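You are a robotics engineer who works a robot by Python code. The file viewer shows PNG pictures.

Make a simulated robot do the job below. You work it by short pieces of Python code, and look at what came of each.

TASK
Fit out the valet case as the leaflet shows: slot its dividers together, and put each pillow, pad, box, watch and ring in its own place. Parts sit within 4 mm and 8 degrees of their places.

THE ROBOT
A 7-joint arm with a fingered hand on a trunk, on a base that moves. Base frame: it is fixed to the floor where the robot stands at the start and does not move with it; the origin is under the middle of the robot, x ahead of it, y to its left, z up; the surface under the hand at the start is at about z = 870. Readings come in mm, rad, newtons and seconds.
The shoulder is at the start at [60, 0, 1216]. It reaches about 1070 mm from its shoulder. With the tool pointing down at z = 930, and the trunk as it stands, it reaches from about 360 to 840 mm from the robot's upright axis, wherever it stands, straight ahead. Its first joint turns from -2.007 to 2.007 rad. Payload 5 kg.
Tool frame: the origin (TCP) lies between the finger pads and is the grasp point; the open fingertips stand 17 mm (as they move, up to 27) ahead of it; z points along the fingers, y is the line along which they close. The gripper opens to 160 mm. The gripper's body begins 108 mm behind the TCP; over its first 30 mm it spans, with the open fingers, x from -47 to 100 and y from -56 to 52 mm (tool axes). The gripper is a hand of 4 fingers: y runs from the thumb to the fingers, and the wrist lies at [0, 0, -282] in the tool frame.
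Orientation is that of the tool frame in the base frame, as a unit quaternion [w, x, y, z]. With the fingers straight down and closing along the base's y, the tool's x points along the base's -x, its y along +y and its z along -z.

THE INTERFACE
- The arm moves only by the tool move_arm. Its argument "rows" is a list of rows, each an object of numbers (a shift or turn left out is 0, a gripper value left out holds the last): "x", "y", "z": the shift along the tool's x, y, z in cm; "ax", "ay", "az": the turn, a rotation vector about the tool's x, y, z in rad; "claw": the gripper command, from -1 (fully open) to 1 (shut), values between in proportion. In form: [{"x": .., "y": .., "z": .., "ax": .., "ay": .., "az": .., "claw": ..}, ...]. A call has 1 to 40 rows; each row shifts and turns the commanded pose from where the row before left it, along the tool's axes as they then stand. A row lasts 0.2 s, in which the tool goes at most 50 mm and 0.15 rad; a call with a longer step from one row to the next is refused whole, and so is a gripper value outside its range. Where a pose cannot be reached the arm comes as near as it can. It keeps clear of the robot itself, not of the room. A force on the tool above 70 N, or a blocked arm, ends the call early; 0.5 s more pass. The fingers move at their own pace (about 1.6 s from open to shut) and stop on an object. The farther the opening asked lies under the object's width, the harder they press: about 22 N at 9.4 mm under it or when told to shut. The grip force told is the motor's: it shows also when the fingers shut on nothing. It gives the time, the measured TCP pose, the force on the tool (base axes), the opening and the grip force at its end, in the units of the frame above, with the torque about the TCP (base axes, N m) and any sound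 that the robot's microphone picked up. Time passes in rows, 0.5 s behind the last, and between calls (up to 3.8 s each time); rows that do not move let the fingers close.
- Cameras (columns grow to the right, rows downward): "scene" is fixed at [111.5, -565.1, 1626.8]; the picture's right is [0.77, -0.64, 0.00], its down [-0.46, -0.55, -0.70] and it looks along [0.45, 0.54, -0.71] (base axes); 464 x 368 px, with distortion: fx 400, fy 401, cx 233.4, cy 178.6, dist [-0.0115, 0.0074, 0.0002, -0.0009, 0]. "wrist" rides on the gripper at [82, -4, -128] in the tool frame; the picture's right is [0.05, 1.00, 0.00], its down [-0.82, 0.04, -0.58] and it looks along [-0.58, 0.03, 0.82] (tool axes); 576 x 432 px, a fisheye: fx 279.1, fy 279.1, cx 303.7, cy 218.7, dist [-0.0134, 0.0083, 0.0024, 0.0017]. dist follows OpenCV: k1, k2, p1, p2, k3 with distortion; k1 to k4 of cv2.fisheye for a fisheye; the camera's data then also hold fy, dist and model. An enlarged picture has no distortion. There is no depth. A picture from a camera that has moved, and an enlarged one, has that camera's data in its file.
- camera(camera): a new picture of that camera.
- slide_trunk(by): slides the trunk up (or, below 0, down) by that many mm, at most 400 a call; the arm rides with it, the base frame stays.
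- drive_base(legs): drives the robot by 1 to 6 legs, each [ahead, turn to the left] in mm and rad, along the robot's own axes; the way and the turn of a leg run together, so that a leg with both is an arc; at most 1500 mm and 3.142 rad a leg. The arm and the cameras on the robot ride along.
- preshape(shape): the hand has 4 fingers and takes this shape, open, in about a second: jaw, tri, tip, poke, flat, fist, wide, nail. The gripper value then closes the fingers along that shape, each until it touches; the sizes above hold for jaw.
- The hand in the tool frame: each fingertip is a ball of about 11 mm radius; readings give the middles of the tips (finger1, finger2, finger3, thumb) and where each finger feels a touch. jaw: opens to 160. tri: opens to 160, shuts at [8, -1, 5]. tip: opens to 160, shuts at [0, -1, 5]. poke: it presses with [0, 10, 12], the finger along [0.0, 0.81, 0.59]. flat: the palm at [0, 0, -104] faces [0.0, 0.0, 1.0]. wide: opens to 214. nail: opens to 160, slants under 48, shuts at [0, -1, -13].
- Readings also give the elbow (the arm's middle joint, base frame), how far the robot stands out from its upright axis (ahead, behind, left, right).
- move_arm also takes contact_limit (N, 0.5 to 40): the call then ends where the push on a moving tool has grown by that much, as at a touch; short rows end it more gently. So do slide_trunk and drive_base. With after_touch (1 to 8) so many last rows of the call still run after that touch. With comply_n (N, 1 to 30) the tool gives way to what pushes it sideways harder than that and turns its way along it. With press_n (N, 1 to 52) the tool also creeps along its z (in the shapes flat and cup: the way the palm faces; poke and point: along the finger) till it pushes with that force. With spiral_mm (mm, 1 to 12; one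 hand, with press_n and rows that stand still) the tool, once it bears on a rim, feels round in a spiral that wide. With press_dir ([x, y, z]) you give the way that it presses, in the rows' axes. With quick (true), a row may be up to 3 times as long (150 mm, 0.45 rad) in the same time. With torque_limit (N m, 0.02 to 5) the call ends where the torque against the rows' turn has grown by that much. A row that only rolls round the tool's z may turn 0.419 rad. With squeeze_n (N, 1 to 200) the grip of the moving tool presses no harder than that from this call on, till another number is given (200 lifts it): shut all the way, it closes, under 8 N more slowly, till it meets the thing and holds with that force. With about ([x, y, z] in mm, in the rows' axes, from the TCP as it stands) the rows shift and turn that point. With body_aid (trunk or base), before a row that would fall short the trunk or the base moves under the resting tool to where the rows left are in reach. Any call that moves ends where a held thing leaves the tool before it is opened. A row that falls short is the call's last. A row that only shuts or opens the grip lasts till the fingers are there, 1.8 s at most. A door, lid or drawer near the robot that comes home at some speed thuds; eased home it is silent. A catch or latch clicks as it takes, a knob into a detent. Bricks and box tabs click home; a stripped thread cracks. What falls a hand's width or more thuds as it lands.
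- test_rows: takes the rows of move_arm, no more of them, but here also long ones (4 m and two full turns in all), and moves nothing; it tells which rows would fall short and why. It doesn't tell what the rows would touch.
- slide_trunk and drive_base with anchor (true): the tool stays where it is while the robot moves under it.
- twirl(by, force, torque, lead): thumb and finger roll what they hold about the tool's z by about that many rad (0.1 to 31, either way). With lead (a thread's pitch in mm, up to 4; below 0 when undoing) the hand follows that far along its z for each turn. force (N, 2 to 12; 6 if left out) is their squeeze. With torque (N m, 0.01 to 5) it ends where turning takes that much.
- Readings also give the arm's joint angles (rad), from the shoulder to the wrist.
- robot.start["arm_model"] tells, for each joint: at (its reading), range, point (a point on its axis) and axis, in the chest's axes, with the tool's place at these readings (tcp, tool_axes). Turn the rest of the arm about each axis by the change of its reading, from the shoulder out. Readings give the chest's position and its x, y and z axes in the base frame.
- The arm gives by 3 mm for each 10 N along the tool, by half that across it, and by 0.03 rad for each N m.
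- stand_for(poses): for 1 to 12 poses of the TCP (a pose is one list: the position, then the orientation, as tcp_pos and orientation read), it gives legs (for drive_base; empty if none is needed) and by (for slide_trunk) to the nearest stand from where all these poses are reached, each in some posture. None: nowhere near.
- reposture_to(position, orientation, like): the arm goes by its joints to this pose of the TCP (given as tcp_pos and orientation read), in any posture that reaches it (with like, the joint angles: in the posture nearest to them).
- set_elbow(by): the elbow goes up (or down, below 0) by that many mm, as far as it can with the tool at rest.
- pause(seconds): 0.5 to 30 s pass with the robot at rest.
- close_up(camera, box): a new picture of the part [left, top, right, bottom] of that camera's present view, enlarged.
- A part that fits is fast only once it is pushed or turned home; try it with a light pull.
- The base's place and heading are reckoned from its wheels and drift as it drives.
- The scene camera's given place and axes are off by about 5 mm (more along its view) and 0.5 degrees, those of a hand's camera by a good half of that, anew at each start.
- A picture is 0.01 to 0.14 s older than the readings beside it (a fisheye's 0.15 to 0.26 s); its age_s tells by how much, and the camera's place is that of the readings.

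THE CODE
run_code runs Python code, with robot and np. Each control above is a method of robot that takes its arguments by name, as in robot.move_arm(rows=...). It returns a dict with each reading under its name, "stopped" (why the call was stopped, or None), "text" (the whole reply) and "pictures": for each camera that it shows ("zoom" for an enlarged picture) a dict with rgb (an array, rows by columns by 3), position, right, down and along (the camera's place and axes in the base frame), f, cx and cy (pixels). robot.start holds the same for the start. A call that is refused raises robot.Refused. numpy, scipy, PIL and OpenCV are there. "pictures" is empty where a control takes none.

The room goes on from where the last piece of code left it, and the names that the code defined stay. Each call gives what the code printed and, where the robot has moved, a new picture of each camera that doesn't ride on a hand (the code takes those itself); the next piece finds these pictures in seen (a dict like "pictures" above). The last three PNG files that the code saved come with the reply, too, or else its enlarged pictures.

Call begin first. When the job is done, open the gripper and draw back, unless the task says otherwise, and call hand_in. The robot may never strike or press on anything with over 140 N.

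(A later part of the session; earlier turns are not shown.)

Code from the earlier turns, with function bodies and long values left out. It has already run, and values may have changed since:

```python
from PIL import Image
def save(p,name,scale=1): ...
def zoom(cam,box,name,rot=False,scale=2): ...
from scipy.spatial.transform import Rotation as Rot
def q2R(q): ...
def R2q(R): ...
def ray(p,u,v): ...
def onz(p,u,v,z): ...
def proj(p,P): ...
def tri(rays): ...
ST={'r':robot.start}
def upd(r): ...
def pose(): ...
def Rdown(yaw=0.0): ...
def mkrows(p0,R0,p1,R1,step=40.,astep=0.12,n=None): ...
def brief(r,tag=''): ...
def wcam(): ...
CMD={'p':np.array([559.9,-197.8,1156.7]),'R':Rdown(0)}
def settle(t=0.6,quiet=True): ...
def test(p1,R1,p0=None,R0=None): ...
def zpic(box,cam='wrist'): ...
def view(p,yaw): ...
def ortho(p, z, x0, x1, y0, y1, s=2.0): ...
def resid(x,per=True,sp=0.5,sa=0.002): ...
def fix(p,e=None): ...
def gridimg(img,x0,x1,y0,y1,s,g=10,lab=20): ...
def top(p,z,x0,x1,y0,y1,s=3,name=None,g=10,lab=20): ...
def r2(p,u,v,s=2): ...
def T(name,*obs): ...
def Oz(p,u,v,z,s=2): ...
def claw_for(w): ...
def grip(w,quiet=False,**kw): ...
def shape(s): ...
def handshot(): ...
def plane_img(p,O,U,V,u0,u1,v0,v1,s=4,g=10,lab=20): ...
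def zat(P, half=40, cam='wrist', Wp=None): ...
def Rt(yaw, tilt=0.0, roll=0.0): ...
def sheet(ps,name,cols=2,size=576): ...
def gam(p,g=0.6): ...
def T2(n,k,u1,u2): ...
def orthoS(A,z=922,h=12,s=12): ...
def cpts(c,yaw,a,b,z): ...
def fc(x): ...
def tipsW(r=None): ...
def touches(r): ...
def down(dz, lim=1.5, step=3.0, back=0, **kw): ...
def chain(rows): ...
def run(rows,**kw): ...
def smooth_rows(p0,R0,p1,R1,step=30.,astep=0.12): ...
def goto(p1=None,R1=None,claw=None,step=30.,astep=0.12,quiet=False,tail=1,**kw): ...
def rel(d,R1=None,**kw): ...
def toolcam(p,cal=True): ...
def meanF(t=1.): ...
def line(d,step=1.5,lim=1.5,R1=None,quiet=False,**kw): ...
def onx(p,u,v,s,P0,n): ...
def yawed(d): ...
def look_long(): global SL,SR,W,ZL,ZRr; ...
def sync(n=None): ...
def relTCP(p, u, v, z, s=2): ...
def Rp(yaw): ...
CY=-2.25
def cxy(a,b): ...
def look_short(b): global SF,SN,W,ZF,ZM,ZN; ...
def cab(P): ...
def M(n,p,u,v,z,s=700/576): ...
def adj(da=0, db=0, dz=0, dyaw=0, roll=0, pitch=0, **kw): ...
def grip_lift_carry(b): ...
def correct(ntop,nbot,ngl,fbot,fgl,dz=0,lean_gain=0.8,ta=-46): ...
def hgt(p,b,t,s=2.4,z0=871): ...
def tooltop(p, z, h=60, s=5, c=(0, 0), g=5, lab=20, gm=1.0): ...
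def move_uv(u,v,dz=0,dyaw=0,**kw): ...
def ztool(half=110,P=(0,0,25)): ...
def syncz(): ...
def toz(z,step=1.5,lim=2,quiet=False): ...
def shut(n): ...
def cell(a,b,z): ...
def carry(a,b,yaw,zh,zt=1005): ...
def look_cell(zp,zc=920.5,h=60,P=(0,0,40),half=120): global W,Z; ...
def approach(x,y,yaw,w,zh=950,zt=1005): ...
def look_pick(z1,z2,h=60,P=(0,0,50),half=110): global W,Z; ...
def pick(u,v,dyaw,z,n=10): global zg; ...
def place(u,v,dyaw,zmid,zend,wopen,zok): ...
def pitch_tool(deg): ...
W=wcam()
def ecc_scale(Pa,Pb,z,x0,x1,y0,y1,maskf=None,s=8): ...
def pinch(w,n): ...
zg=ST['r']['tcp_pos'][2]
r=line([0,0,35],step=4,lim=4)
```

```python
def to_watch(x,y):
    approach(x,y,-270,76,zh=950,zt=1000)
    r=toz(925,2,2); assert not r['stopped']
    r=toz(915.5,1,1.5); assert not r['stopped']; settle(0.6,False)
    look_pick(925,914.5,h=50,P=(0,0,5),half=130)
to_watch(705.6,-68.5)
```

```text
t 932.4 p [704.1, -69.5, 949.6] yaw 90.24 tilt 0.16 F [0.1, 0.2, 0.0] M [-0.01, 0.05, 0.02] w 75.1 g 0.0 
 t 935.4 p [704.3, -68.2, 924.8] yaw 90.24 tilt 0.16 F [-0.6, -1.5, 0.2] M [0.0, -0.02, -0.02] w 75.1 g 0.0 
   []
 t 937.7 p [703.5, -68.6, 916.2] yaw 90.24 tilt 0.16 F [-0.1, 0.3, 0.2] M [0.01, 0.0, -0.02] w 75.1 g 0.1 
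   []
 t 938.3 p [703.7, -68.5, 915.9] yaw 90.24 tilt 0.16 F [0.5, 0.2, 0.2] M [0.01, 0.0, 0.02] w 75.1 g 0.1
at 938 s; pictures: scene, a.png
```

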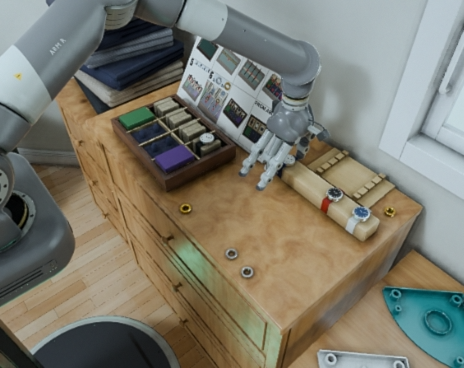

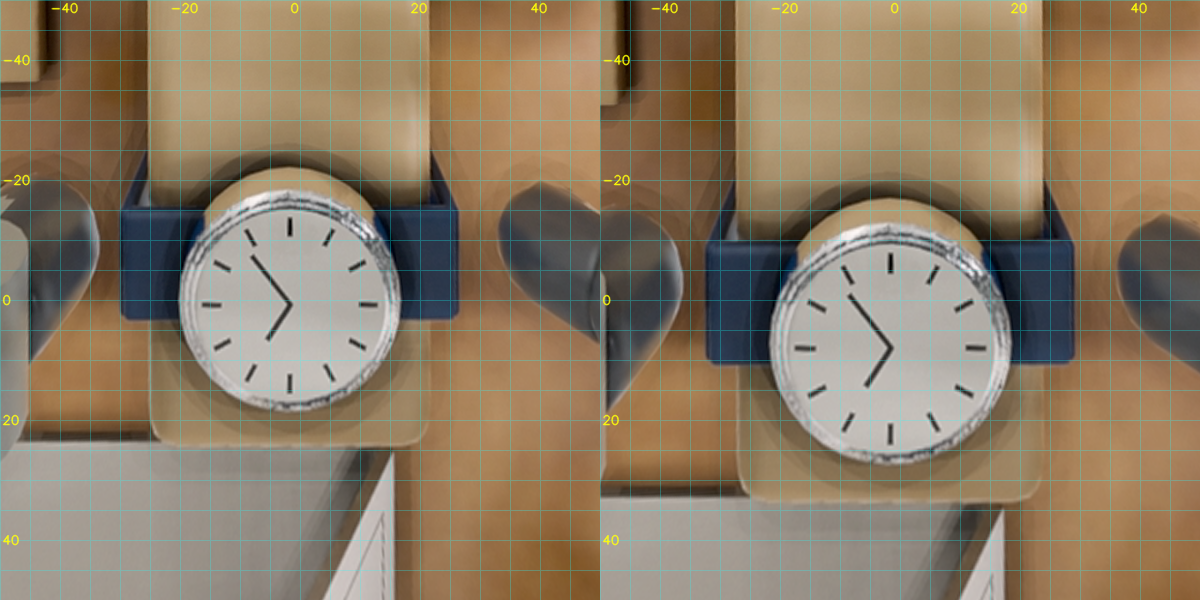

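```python
def take_watch(u,v,dz,b):
    global zg
    move_uv(u,v,dz,0,quiet=True); settle(0.5,False)
    r=pinch(52,10); zg=ST['r']['tcp_pos'][2]; assert 54<r['width']<60
    r=line([0,0,40],1.5,3); assert not r['stopped']
    goto([*CMD['p'][:2],1000],step=15,quiet=True)
    goto([610,CMD['p'][1]*0.5,1000],quiet=True)
    carry(48.5,b,-270+CY-0.3,969,zt=1000)
    look_cell(ST['r']['tcp_pos'][2]+(914.5-zg),931,h=55,P=(0,0,25),half=130)
take_watch(-1.2,0.4,-1.2,35.6)
```

```text
t 939.4 p [706.2, -69.3, 914.7] yaw 90.24 tilt 0.16 F [-0.6, 0.4, 1.1] M [0.0, 0.0, 0.03] w 75.1 g 0.1 
 t 941.5 p [706.2, -69.3, 914.5] yaw 90.24 tilt 0.16 F [0.2, 0.2, 0.1] M [-0.05, -0.01, 0.02] w 57.5 g 10.1 
   [[30.6, 98.6, 3.2], [0.2, 39.2, 6.4], [-29.9, 103.8, 0.6], [-0.1, -40.9, 4.3]] ['touch: [-, [-0.3, 31.4, 6.3], -, [-0.9, -30.8, 3.7]]']
 t 947.2 p [706.3, -67.4, 954.3] yaw 90.24 tilt 0.16 F [0.6, 0.7, 0.4] M [-0.02, -0.01, -0.01] w 57.5 g 9.7 
   ['touch: [-, [0.2, 30.8, 7.1], -, [0.0, -30.7, 3.6]]']
every row is in reach
fingertips at the last pose, as now bent (base frame): [[488.0, 229.0, 995.0], [545.0, 257.0, 993.0], [490.0, 289.0, 994.0], [625.0, 254.0, 995.0]]
 t 957.5 p [586.1, 254.5, 969.4] yaw 87.89 tilt 0.00 F [-0.1, 0.9, -0.9] M [0.01, 0.01, 0.01] w 56.8 g 9.7 
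['touch: [-, [0.2, 30.2, 5.8], -, [-0.4, -31.8, 3.6]]']
at 957 s; pictures: scene, a.png
```

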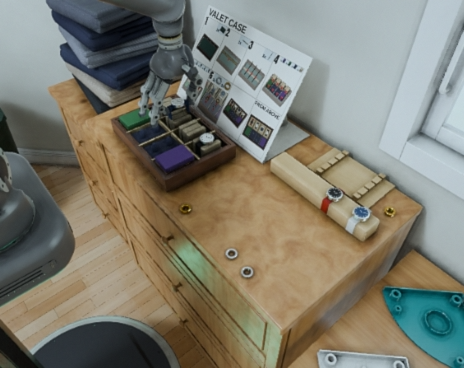

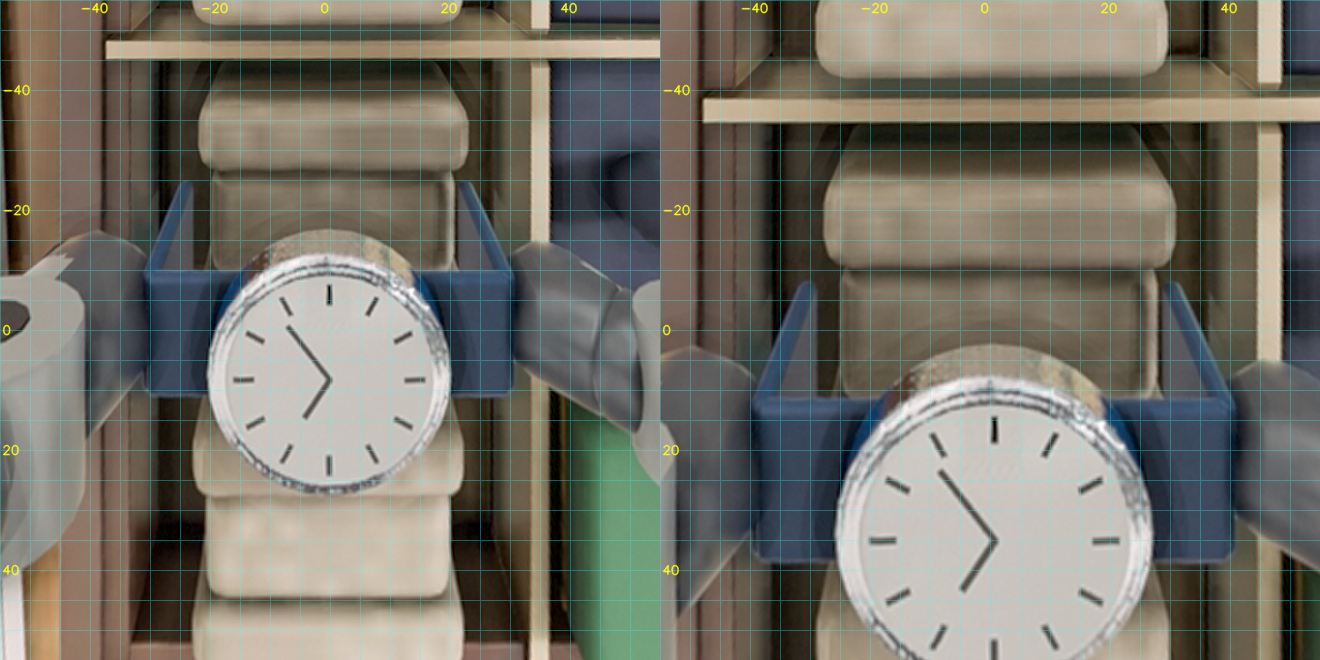

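```python
def lower_watch(u,v,zend=937):
    move_uv(u,v,-1.0,0,quiet=True)
    r=toz(963,0.8,1.2); settle(0.5)
    look_cell(ST['r']['tcp_pos'][2]+(914.5-zg),931,h=55,P=(0,0,25),half=130); Image.open('a.png').save('b.png')
    if not r['stopped']:
        r=toz(zend,0.8,1.3); print(meanF())
    look_cell(ST['r']['tcp_pos'][2]+(914.5-zg),931,h=55,P=(0,0,15),half=130)
lower_watch(1.7,0.5)
```

```text
t 958.7 p [585.1, 256.3, 969.1] yaw 87.89 tilt 0.16 F [0.0, -0.6, 1.9] M [-0.03, 0.05, 0.02] w 57.0 g 9.5 STOP stopped in row 2: the force on the tool changed by as much as was asked; the commanded pose now lies on the row's line, as far along as the tool got
 t 959.9 p [585.2, 256.5, 969.0] yaw 87.89 tilt 0.16 F [0.3, 0.6, 1.3] M [0.0, 0.06, 0.01] w 57.0 g 9.6 STOP stopped in row 4: the force on the tool changed by as much as was asked; the commanded pose now lies on the row's line, as far along as the tool got
   ['touch: [-, [0.2, 30.3, 5.6], -, [0.2, -31.9, 3.1]]']
at 960 s; pictures: scene, b.png, a.png
```

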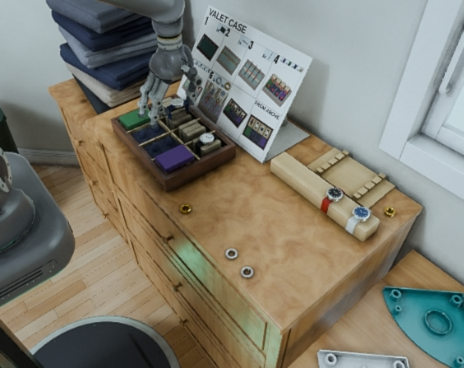

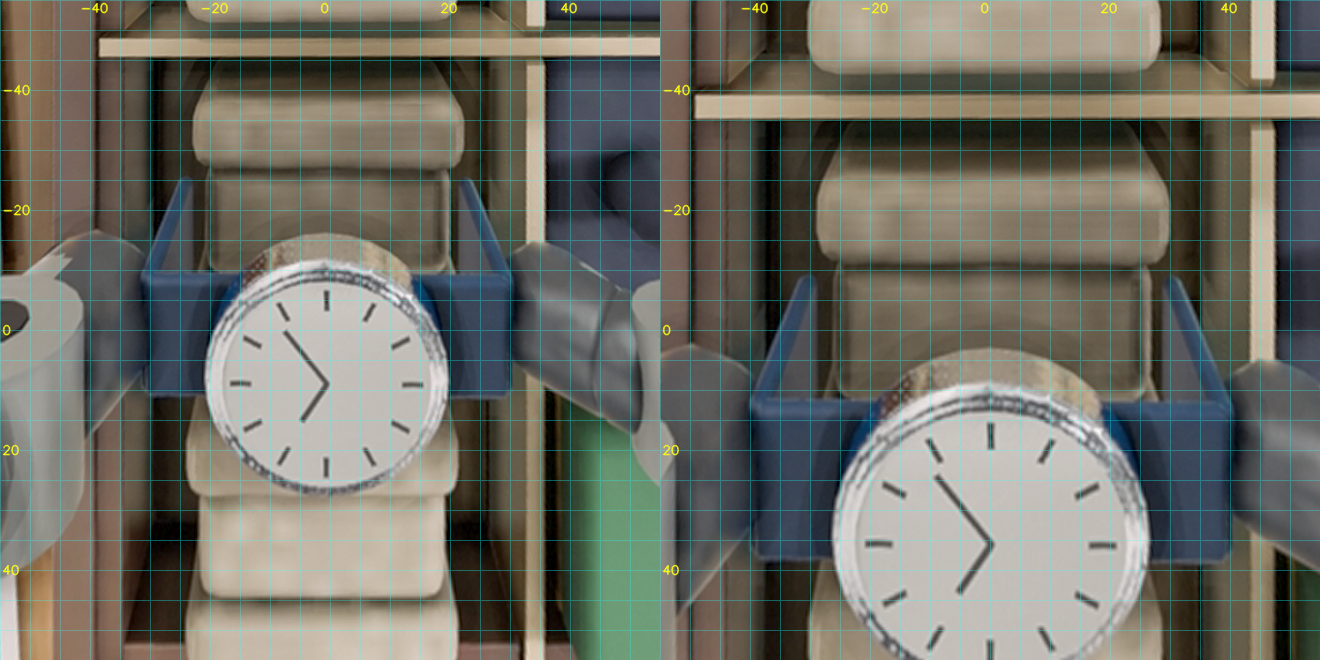

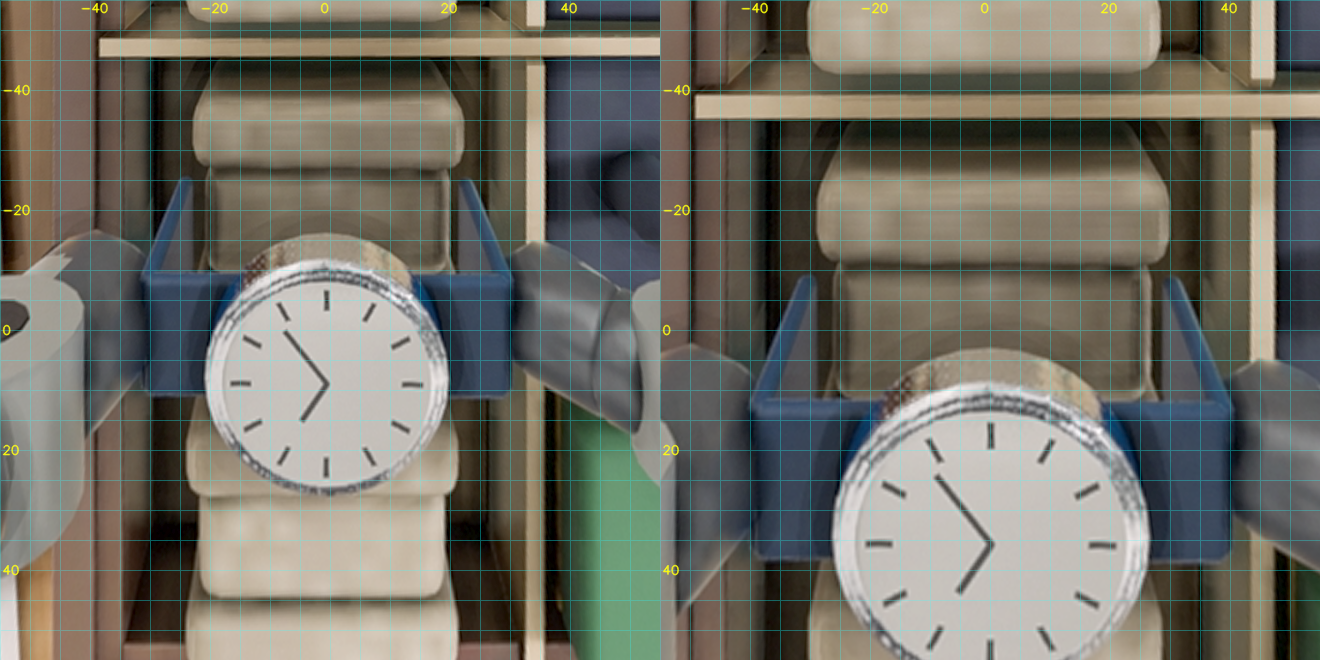

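```python
rel([0,0,2.5],quiet=True); move_uv(0.7,1.2,0,0,quiet=True); settle(0.6,False)
r=toz(962,0.8,1.2); settle(0.5)
look_cell(ST['r']['tcp_pos'][2]+(914.5-zg),931,h=55,P=(0,0,25),half=130)
```

```text
t 962.2 p [585.2, 257.1, 970.1] yaw 87.89 tilt 0.16 F [-0.1, -0.3, -0.7] M [0.02, -0.01, -0.01] w 56.2 g 9.8 
 t 965.1 p [584.9, 258.0, 960.7] yaw 87.89 tilt 0.16 F [0.1, -0.4, -0.3] M [-0.03, 0.01, 0.0] w 56.6 g 9.7 
   ['touch: [-, [0.1, 31.3, 5.6], -, [0.2, -31.5, 4.3]]']
at 966 s; pictures: scene, a.png
```

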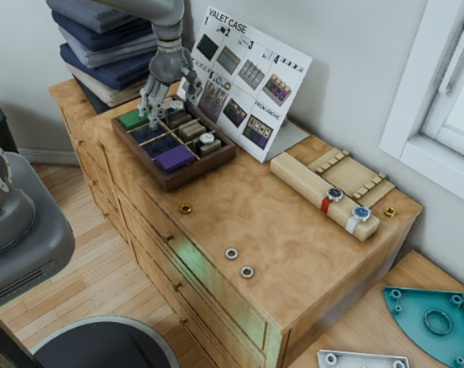

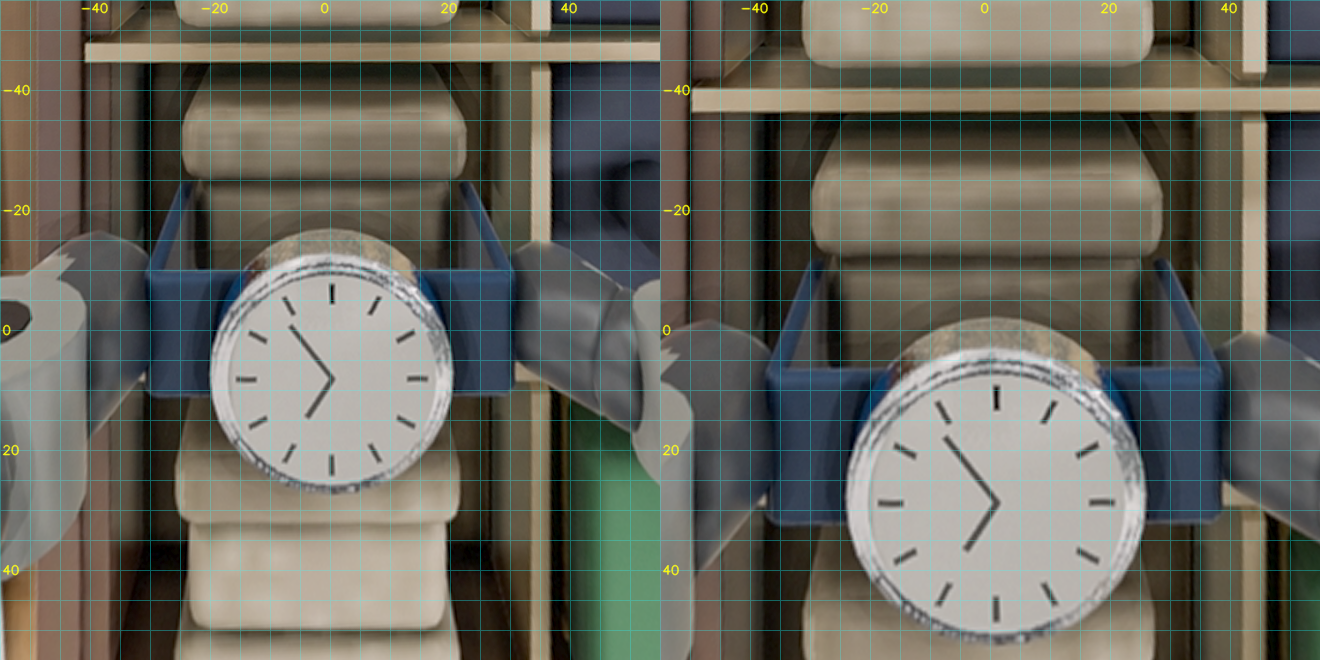

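```python
move_uv(-0.4,0,-1,0,quiet=True)
r=toz(936,0.8,1.3); print(meanF())
if ST['r']['tcp_pos'][2]<945:
    if r['stopped']: rel([0,0,0.5],quiet=True)
    look_cell(ST['r']['tcp_pos'][2]+(914.5-zg),931,h=55,P=(0,0,15),half=130); Image.open('a.png').save('b.png')
    r=grip(66)
    r=line([0,0,35],step=4,lim=4); settle(0.5)
look_cell(945,934,h=55,P=(0,0,45),half=130)
```

```text
t 972.8 p [584.7, 256.6, 934.6] yaw 87.89 tilt 0.11 F [-0.5, 0.1, 0.4] M [-0.02, 0.04, 0.0] w 56.6 g 9.9 
   ['touch: [-, [-0.2, 31.3, 5.9], [-36.6, 94.6, 8.2], [0.2, -31.8, 4.9]]']
[ 0.1   0.03 -0.22]
 t 975.5 p [584.1, 257.5, 935.3] yaw 87.89 tilt 0.26 F [-3.1, 0.9, 3.5] M [-0.01, 0.07, -0.02] w 63.0 g 0.2 
   tips [[30.3, 95.8, 3.3], [0.1, 41.5, 5.7], [-30.3, 96.7, 4.6], [-0.3, -44.3, 4.6]] ['touch: [-, [-5.4, 44.5, 15.2], -, [6.9, -47.9, 17.2]]']
 t 977.8 p [584.5, 257.9, 968.6] yaw 87.89 tilt 0.00 F [0.4, 0.0, 0.2] M [0.02, -0.02, 0.02] w 66.9 g 0.1 
   []
at 978 s; pictures: scene, b.png, a.png
```

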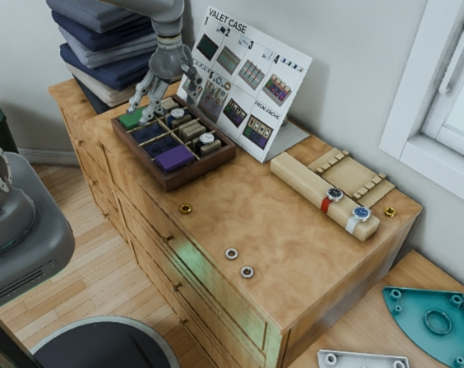

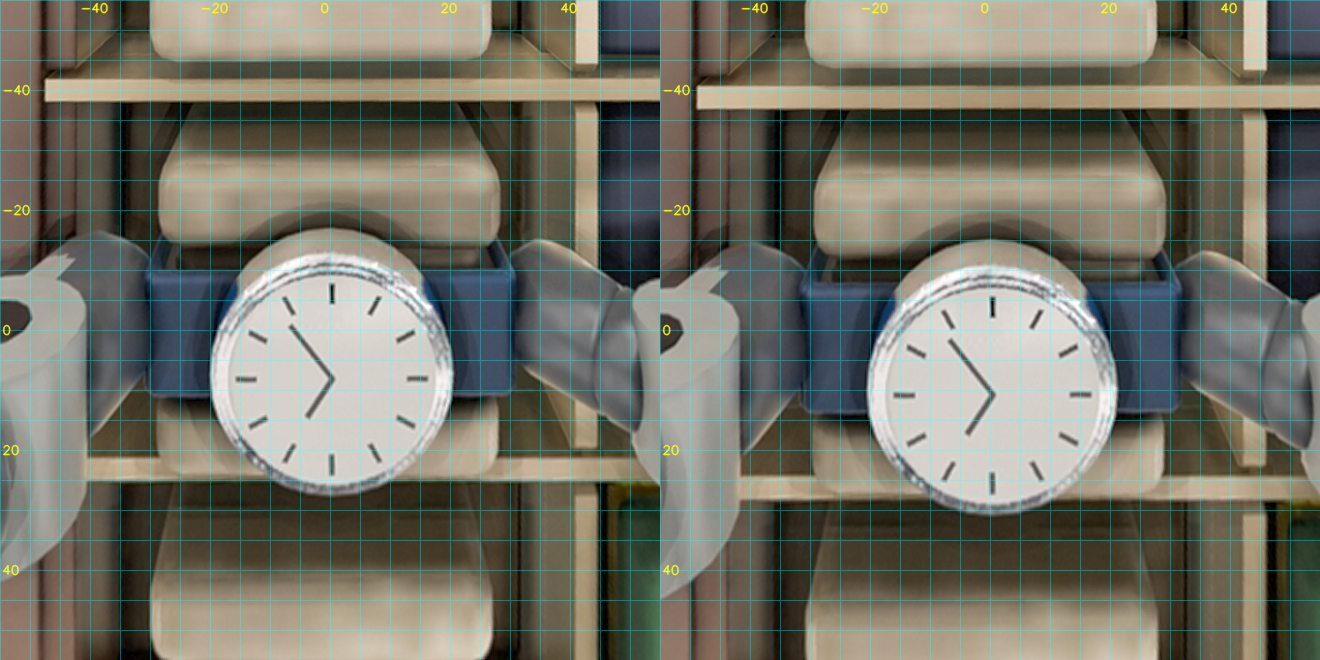

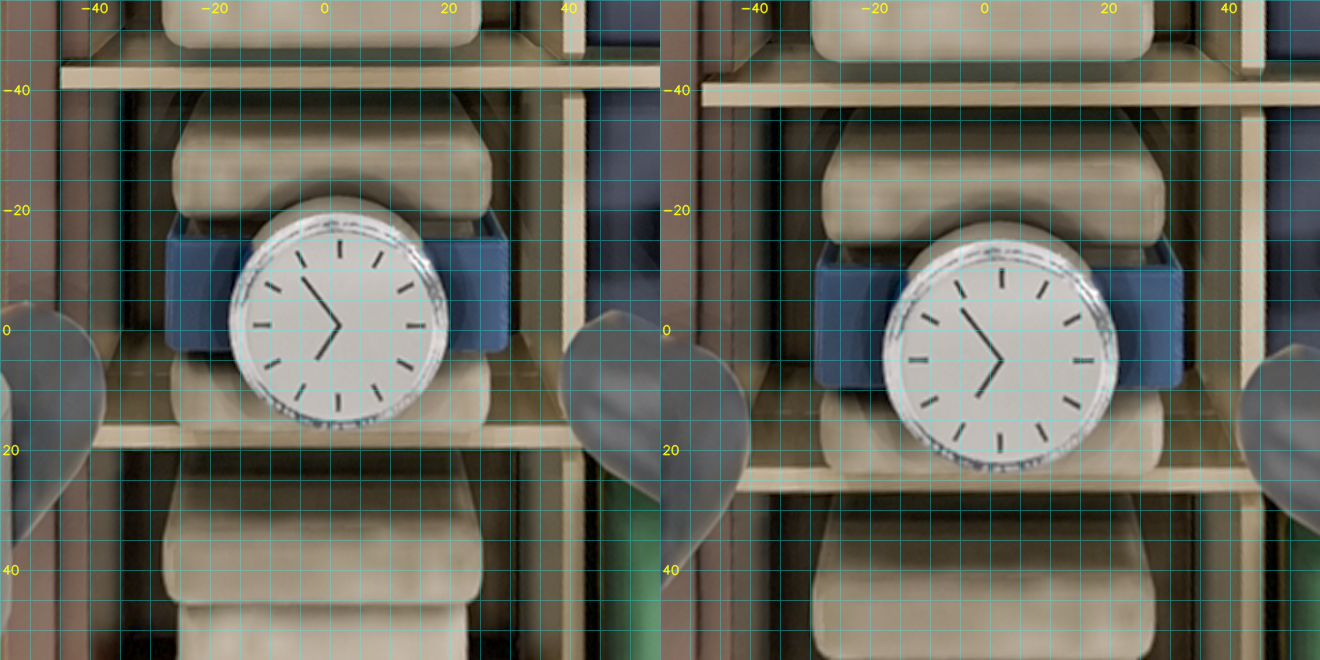

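```python
goto([*CMD['p'][:2],1000],step=15,quiet=True)
goto([620,0,1000],quiet=True)
to_watch(707.3,-224.2)
```

```text
t 989.9 p [708.2, -223.6, 949.6] yaw 90.49 tilt 0.11 F [0.3, 0.9, 1.1] M [-0.02, 0.02, -0.01] w 75.3 g 0.0 
 t 993.0 p [706.8, -224.3, 926.9] yaw 90.49 tilt 0.11 F [-0.3, -0.6, -0.1] M [-0.02, -0.03, -0.02] w 75.3 g 0.2 
   []
 t 995.4 p [707.7, -225.5, 915.9] yaw 90.49 tilt 0.11 F [-0.4, 0.1, -0.8] M [0.02, 0.01, 0.0] w 75.3 g 0.1 
   []
 t 996.0 p [707.8, -225.4, 916.0] yaw 90.49 tilt 0.11 F [-0.8, 0.3, 0.2] M [0.0, 0.03, 0.02] w 75.3 g 0.0
at 996 s; pictures: scene, a.png
```

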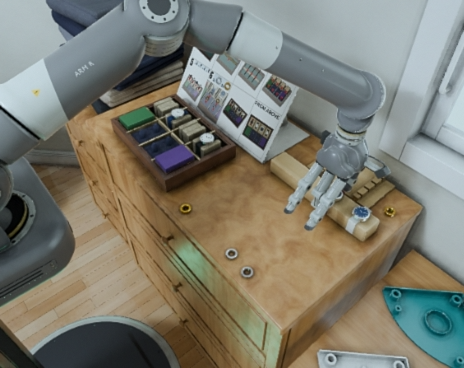

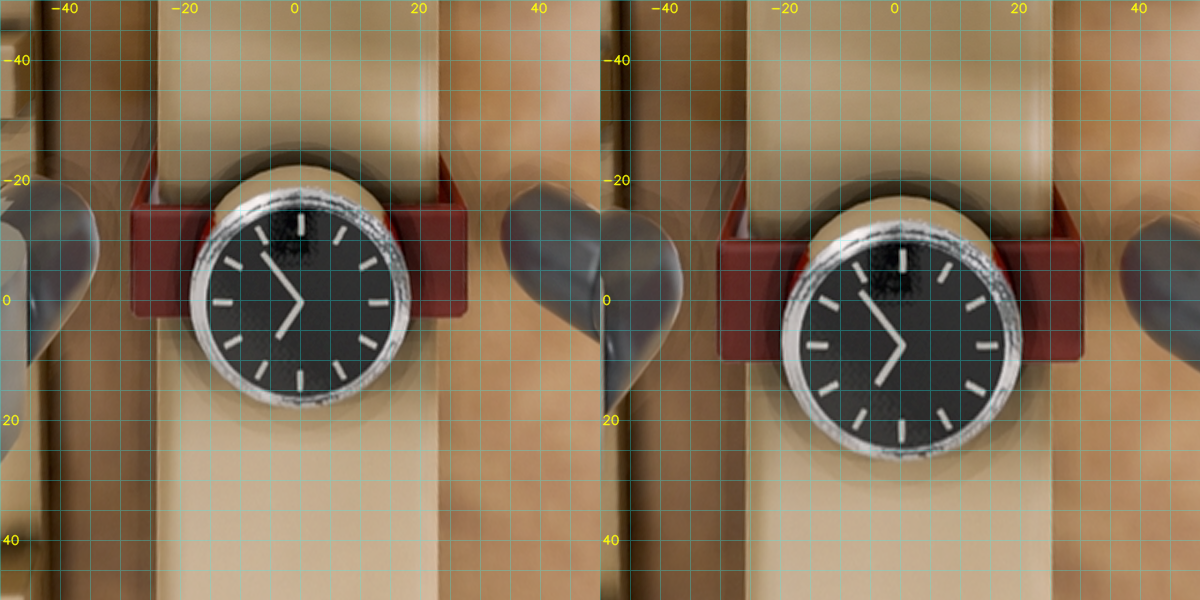

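```python
Rl=Rot.from_euler('y',3,degrees=True).as_matrix()@CMD['R']
rel([0,0,-1.2],Rl,quiet=True,contact_limit=2); settle(0.6,False); print(tipsW())
r=pinch(52,10); zg=ST['r']['tcp_pos'][2]; assert 54<r['width']<60
r=line([0,0,40],1.5,3); assert not r['stopped']
goto([*CMD['p'][:2],1000],step=15,quiet=True)
goto([610,-100,1000],quiet=True)
Rl2=Rot.from_euler('z',CY-0.3,degrees=True).as_matrix()@Rl
goto(cell(48.5,106.8,1000),Rl2,quiet=True); r=settle(0.6); CMD['p']=np.array(r['tcp_pos'])
goto(cell(48.5,106.8,973),step=10,contact_limit=2,quiet=True); settle(1,False)
look_cell(ST['r']['tcp_pos'][2]+(914.5-zg),931,h=55,P=(0,0,25),half=130)
```

```text
t 997.5 p [706.5, -224.4, 913.9] yaw 90.48 tilt 2.84 F [-0.2, -1.2, -0.4] M [0.0, -0.01, -0.02] w 75.3 g 0.1 
[[ 585.86 -255.21  933.04]
 [ 657.96 -224.92  910.3 ]
 [ 582.42 -195.83  934.52]
 [ 756.33 -223.68  907.33]]
 t 999.6 p [706.6, -224.4, 913.7] yaw 90.48 tilt 2.84 F [-0.4, 0.0, 0.2] M [-0.02, 0.02, -0.03] w 57.2 g 9.6 
   [[30.0, 102.0, 1.4], [-0.9, 37.8, 5.9], [-29.7, 98.7, 2.8], [0.7, -41.2, 3.6]] ['touch: [-, [-0.3, 30.2, 6.5], -, [-0.4, -31.1, 4.3]]']
 t 1005.3 p [705.8, -224.1, 955.5] yaw 90.48 tilt 2.84 F [0.3, -0.1, 0.2] M [0.02, 0.01, 0.01] w 57.2 g 10.2 
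   ['touch: [-, [0.4, 29.9, 6.2], -, [0.0, -32.2, 4.0]]']
 t 1016.9 p [590.4, 327.9, 973.6] yaw 88.06 tilt 3.00 F [-0.6, 0.1, -1.4] M [-0.01, 0.02, -0.01] w 56.8 g 10.3
at 1017 s; pictures: scene, a.png
```

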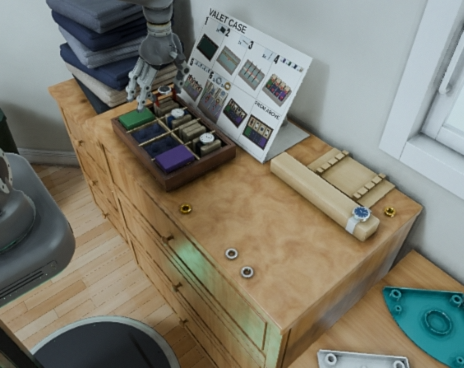

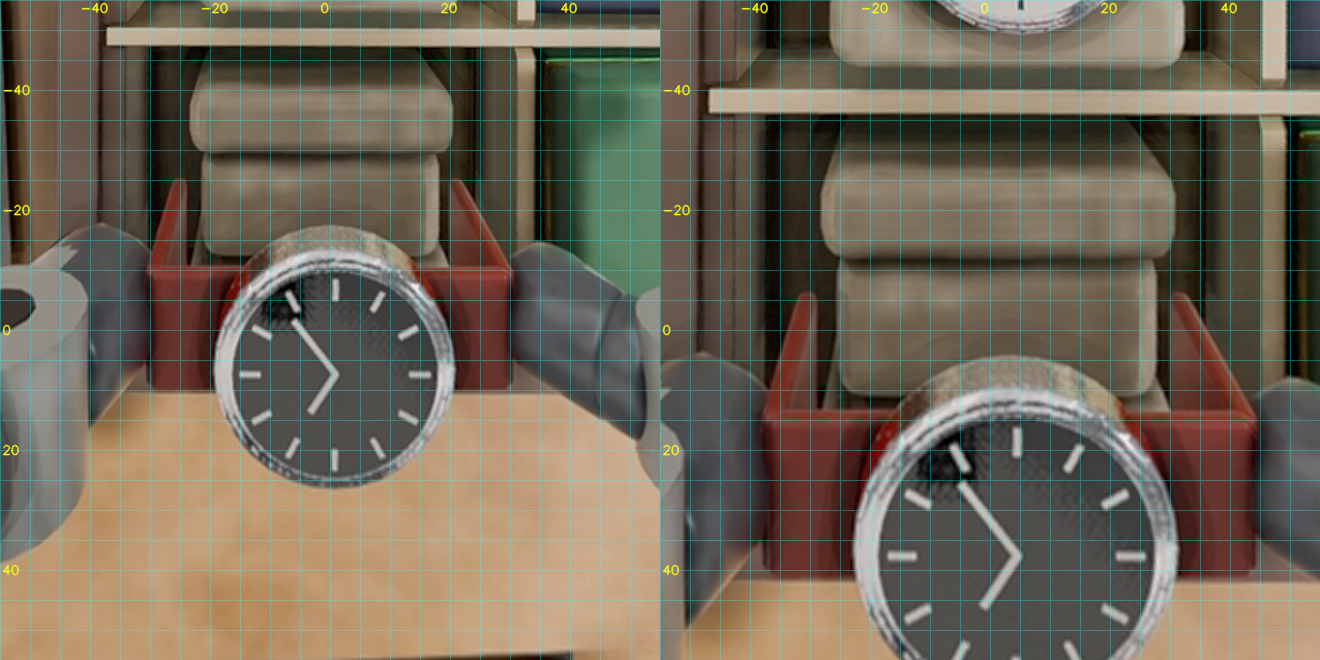

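```python
lower_watch(1.4,0.4,zend=939)
```

```text
t 1020.4 p [588.9, 327.4, 963.5] yaw 88.06 tilt 3.00 F [-0.6, 0.8, -0.5] M [-0.02, -0.01, -0.02] w 56.8 g 10.1 
   ['touch: [-, [0.0, 29.6, 6.3], -, [0.0, -32.1, 3.9]]']
 t 1027.1 p [585.9, 327.0, 943.8] yaw 88.14 tilt 3.08 F [0.1, -0.5, 0.1] M [-0.02, 0.03, 0.02] w 56.8 g 10.1 STOP stopped in row 28: the force on the tool changed by as much as was asked; the commanded pose now lies on the row's line, as far along as the tool got
   ['touch: [[29.5, 94.5, 13.4], [0.6, 30.1, 5.7], -, [-0.6, -31.9, 3.4]]']
[ 0.26  0.08 -0.14]
at 1028 s; pictures: scene, b.png, a.png
```

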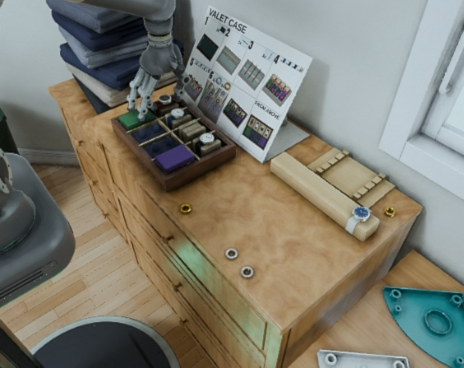

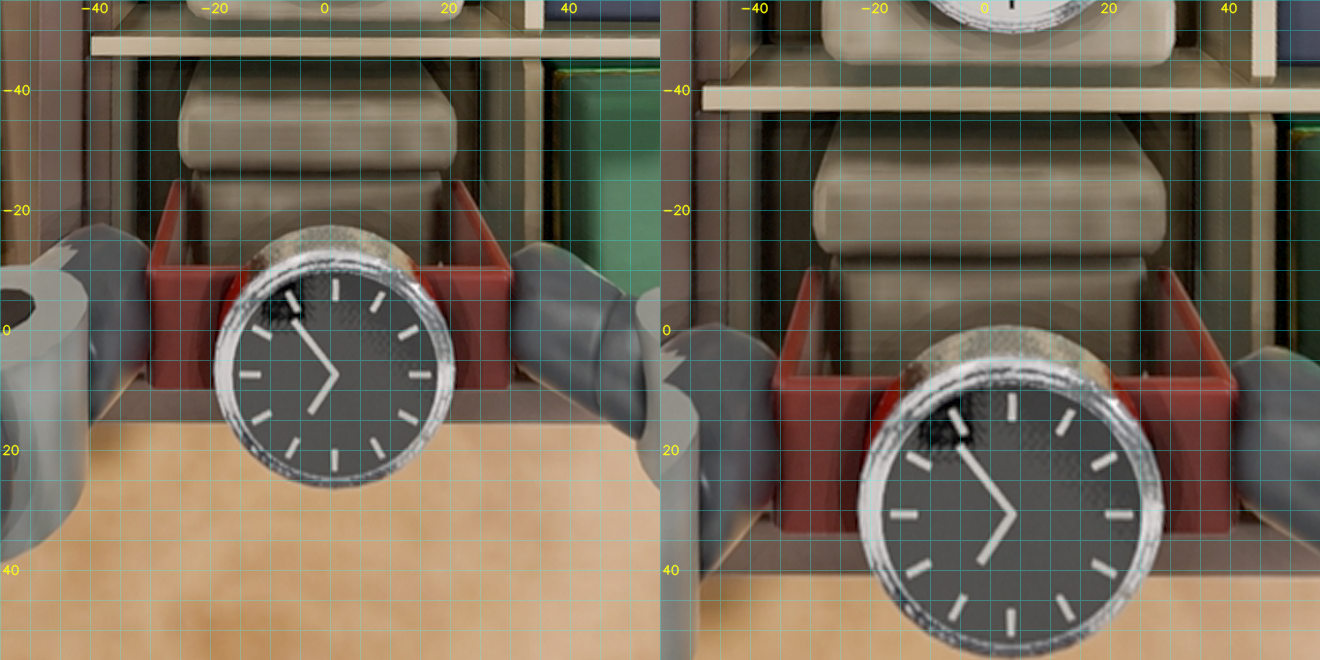

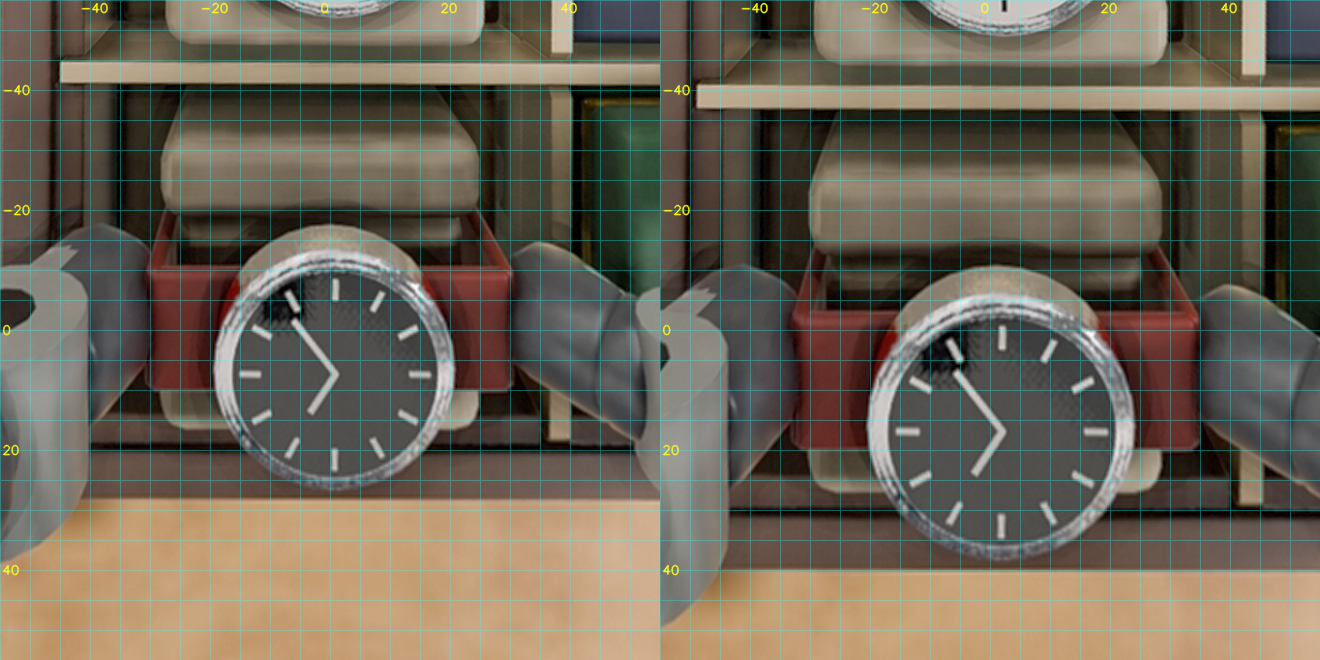

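```python
move_uv(-1.0,-0.4,-2.5,0,quiet=True,contact_limit=3); settle(0.5,False)
r=grip(63)
r=line([0,0,35],step=3,lim=4); settle(0.5)
look_cell(945,934,h=60,P=(0,0,45),half=130)
Image.open('a.png').save('b.png')
goto([*CMD['p'][:2],1000],step=15,quiet=True)
goto([620,0,1000],Rdown(-270),quiet=True)
to_watch(707.8,-302.2)
```

```text
t 1029.2 p [588.5, 327.5, 942.1] yaw 87.98 tilt 3.41 F [-0.3, 0.9, 2.4] M [0.02, 0.29, -0.05] w 56.8 g 9.8 
 t 1030.5 p [588.3, 327.4, 942.0] yaw 88.14 tilt 3.25 F [0.0, 0.3, 2.9] M [-0.03, 0.24, -0.03] w 61.7 g 0.1 
   tips [[30.5, 96.7, 3.9], [0.1, 41.1, 6.0], [-29.3, 96.8, 4.2], [-0.1, -43.9, 4.5]] ['touch: [[29.2, 95.8, 12.8], -, [-29.0, 96.3, 13.5], -]']
 t 1033.3 p [586.8, 326.4, 975.0] yaw 88.06 tilt 3.08 F [-0.1, -0.1, -0.3] M [0.02, -0.02, 0.0] w 62.2 g 0.0 
   []
 t 1046.7 p [707.1, -302.5, 949.6] yaw 90.32 tilt 0.32 F [-0.4, -0.3, 0.5] M [-0.04, 0.0, -0.01] w 75.5 g 0.0 
 t 1049.7 p [707.7, -302.3, 923.6] yaw 90.32 tilt 0.32 F [0.2, -0.1, 0.2] M [-0.01, 0.0, 0.03] w 75.5 g 0.0 
   []
 t 1052.0 p [706.0, -302.2, 915.3] yaw 90.32 tilt 0.32 F [-1.1, 0.8, 0.0] M [0.0, 0.0, 0.0] w 75.5 g 0.1 
   []
 t 1052.6 p [705.9, -302.2, 915.3] yaw 90.32 tilt 0.32 F [0.3, -0.5, 0.3] M [-0.01, -0.01, 0.0] w 75.5 g 0.1
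at 1053 s; pictures: scene, b.png, a.png
```

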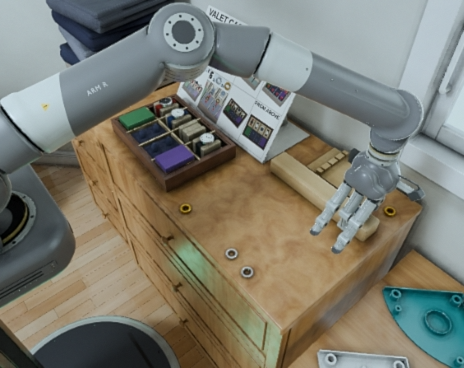

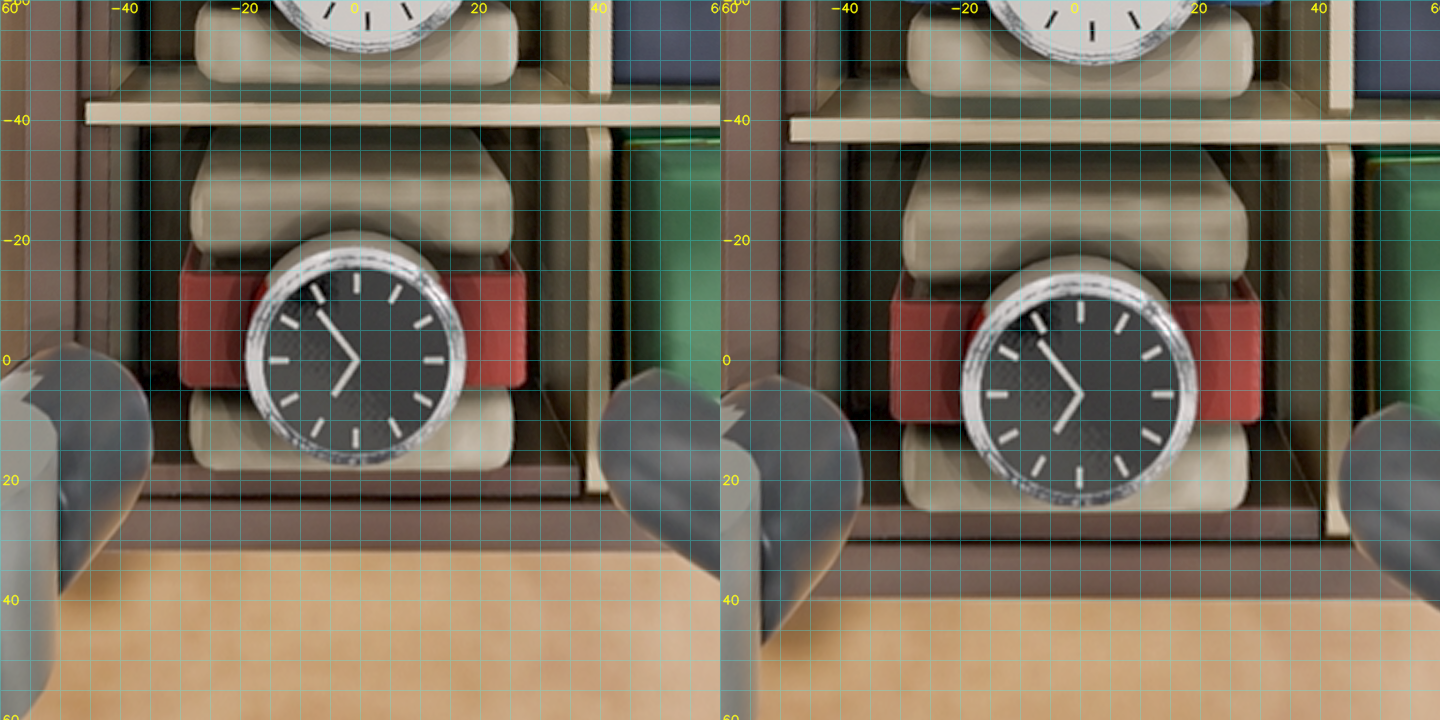

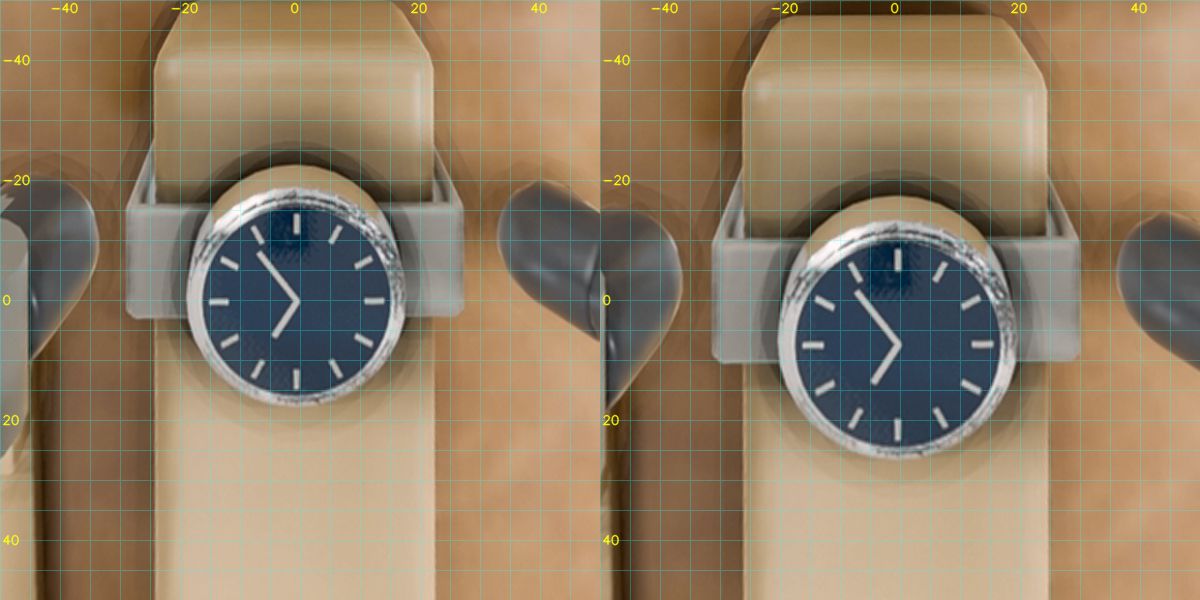

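```python
def take_watch(u,v,dz,b):
    global zg
    move_uv(u,v,dz,0,quiet=True); settle(0.5,False)
    r=pinch(52,10); zg=ST['r']['tcp_pos'][2]; assert 54<r['width']<60
    r=line([0,0,40],1.5,3); assert not r['stopped']
    goto([*CMD['p'][:2],1000],step=15,quiet=True)
    goto([610,CMD['p'][1]*0.5,1000],quiet=True)
    carry(48.5,b,-270+CY-0.3,973,zt=1000)
    look_cell(ST['r']['tcp_pos'][2]+(914.5-zg),931,h=55,P=(0,0,25),half=130)
take_watch(-0.2,0,-1.0,-35.6)
```

```text
t 1053.7 p [706.7, -302.6, 913.6] yaw 90.32 tilt 0.32 F [0.4, 1.2, 0.7] M [0.0, 0.01, 0.01] w 75.5 g 0.1 
 t 1055.8 p [706.7, -302.6, 913.4] yaw 90.32 tilt 0.32 F [-0.3, -0.3, 0.2] M [-0.01, 0.03, -0.02] w 56.7 g 9.8 
   [[29.6, 101.4, 1.8], [0.5, 38.5, 5.4], [-29.2, 99.4, 3.2], [0.0, -42.3, 4.0]] ['touch: [-, [1.2, 30.0, 5.7], -, [0.1, -30.8, 3.8]]']
 t 1061.5 p [706.5, -303.6, 953.3] yaw 90.32 tilt 0.32 F [0.4, -0.6, -1.0] M [-0.01, 0.0, 0.0] w 56.7 g 10.2 
   ['touch: [-, [0.4, 30.0, 6.3], -, [-0.3, -30.3, 4.2]]']
every row is in reach
fingertips at the last pose, as now bent (base frame): [[482.0, 157.0, 996.0], [540.0, 185.0, 994.0], [485.0, 217.0, 996.0], [620.0, 182.0, 996.0]]
 t 1073.2 p [583.7, 184.5, 974.0] yaw 87.89 tilt 0.16 F [-0.8, -0.2, -0.9] M [-0.01, -0.01, 0.01] w 56.7 g 10.2 
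['touch: [-, [0.3, 30.8, 6.6], -, [0.2, -31.7, 3.8]]']
at 1073 s; pictures: scene, a.png
```

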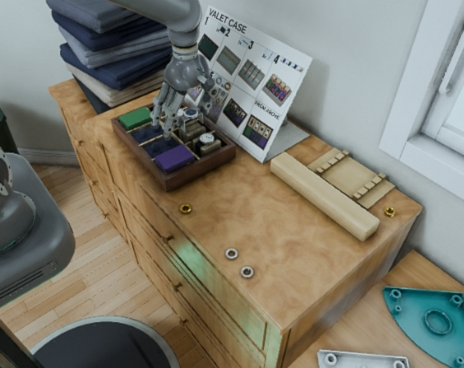

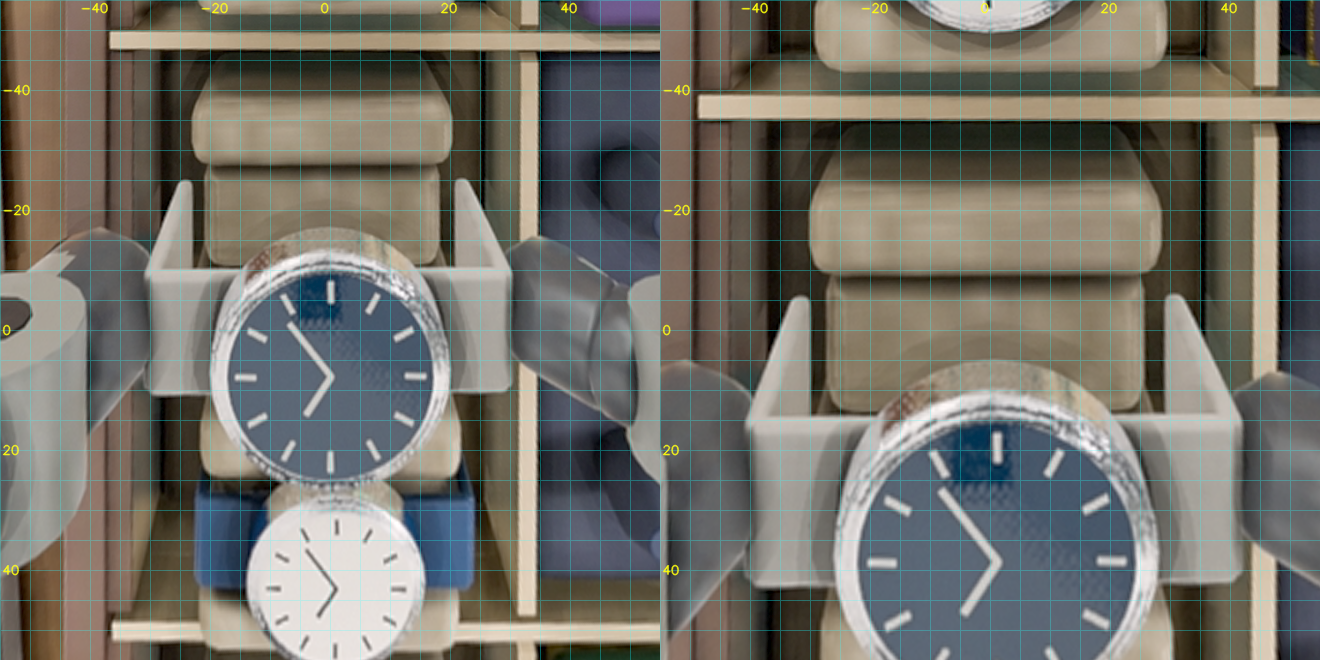

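```python
lower_watch(-0.5,2.7,zend=938.5)
```

```text
t 1076.5 p [584.3, 186.8, 965.1] yaw 87.89 tilt 0.26 F [-0.5, 0.0, 0.4] M [-0.02, 0.01, 0.0] w 56.7 g 10.1 
   ['touch: [-, [-0.2, 30.2, 5.5], -, [0.0, -32.3, 4.1]]']
 t 1083.5 p [584.3, 187.4, 940.1] yaw 87.89 tilt 0.26 F [-0.7, 0.6, -1.7] M [-0.01, 0.0, 0.0] w 56.7 g 10.1 
   ['touch: [-, [0.3, 30.1, 6.4], -, [-0.4, -32.5, 4.3]]']
[-0.08 -0.07 -0.48]
at 1084 s; pictures: scene, b.png, a.png
```

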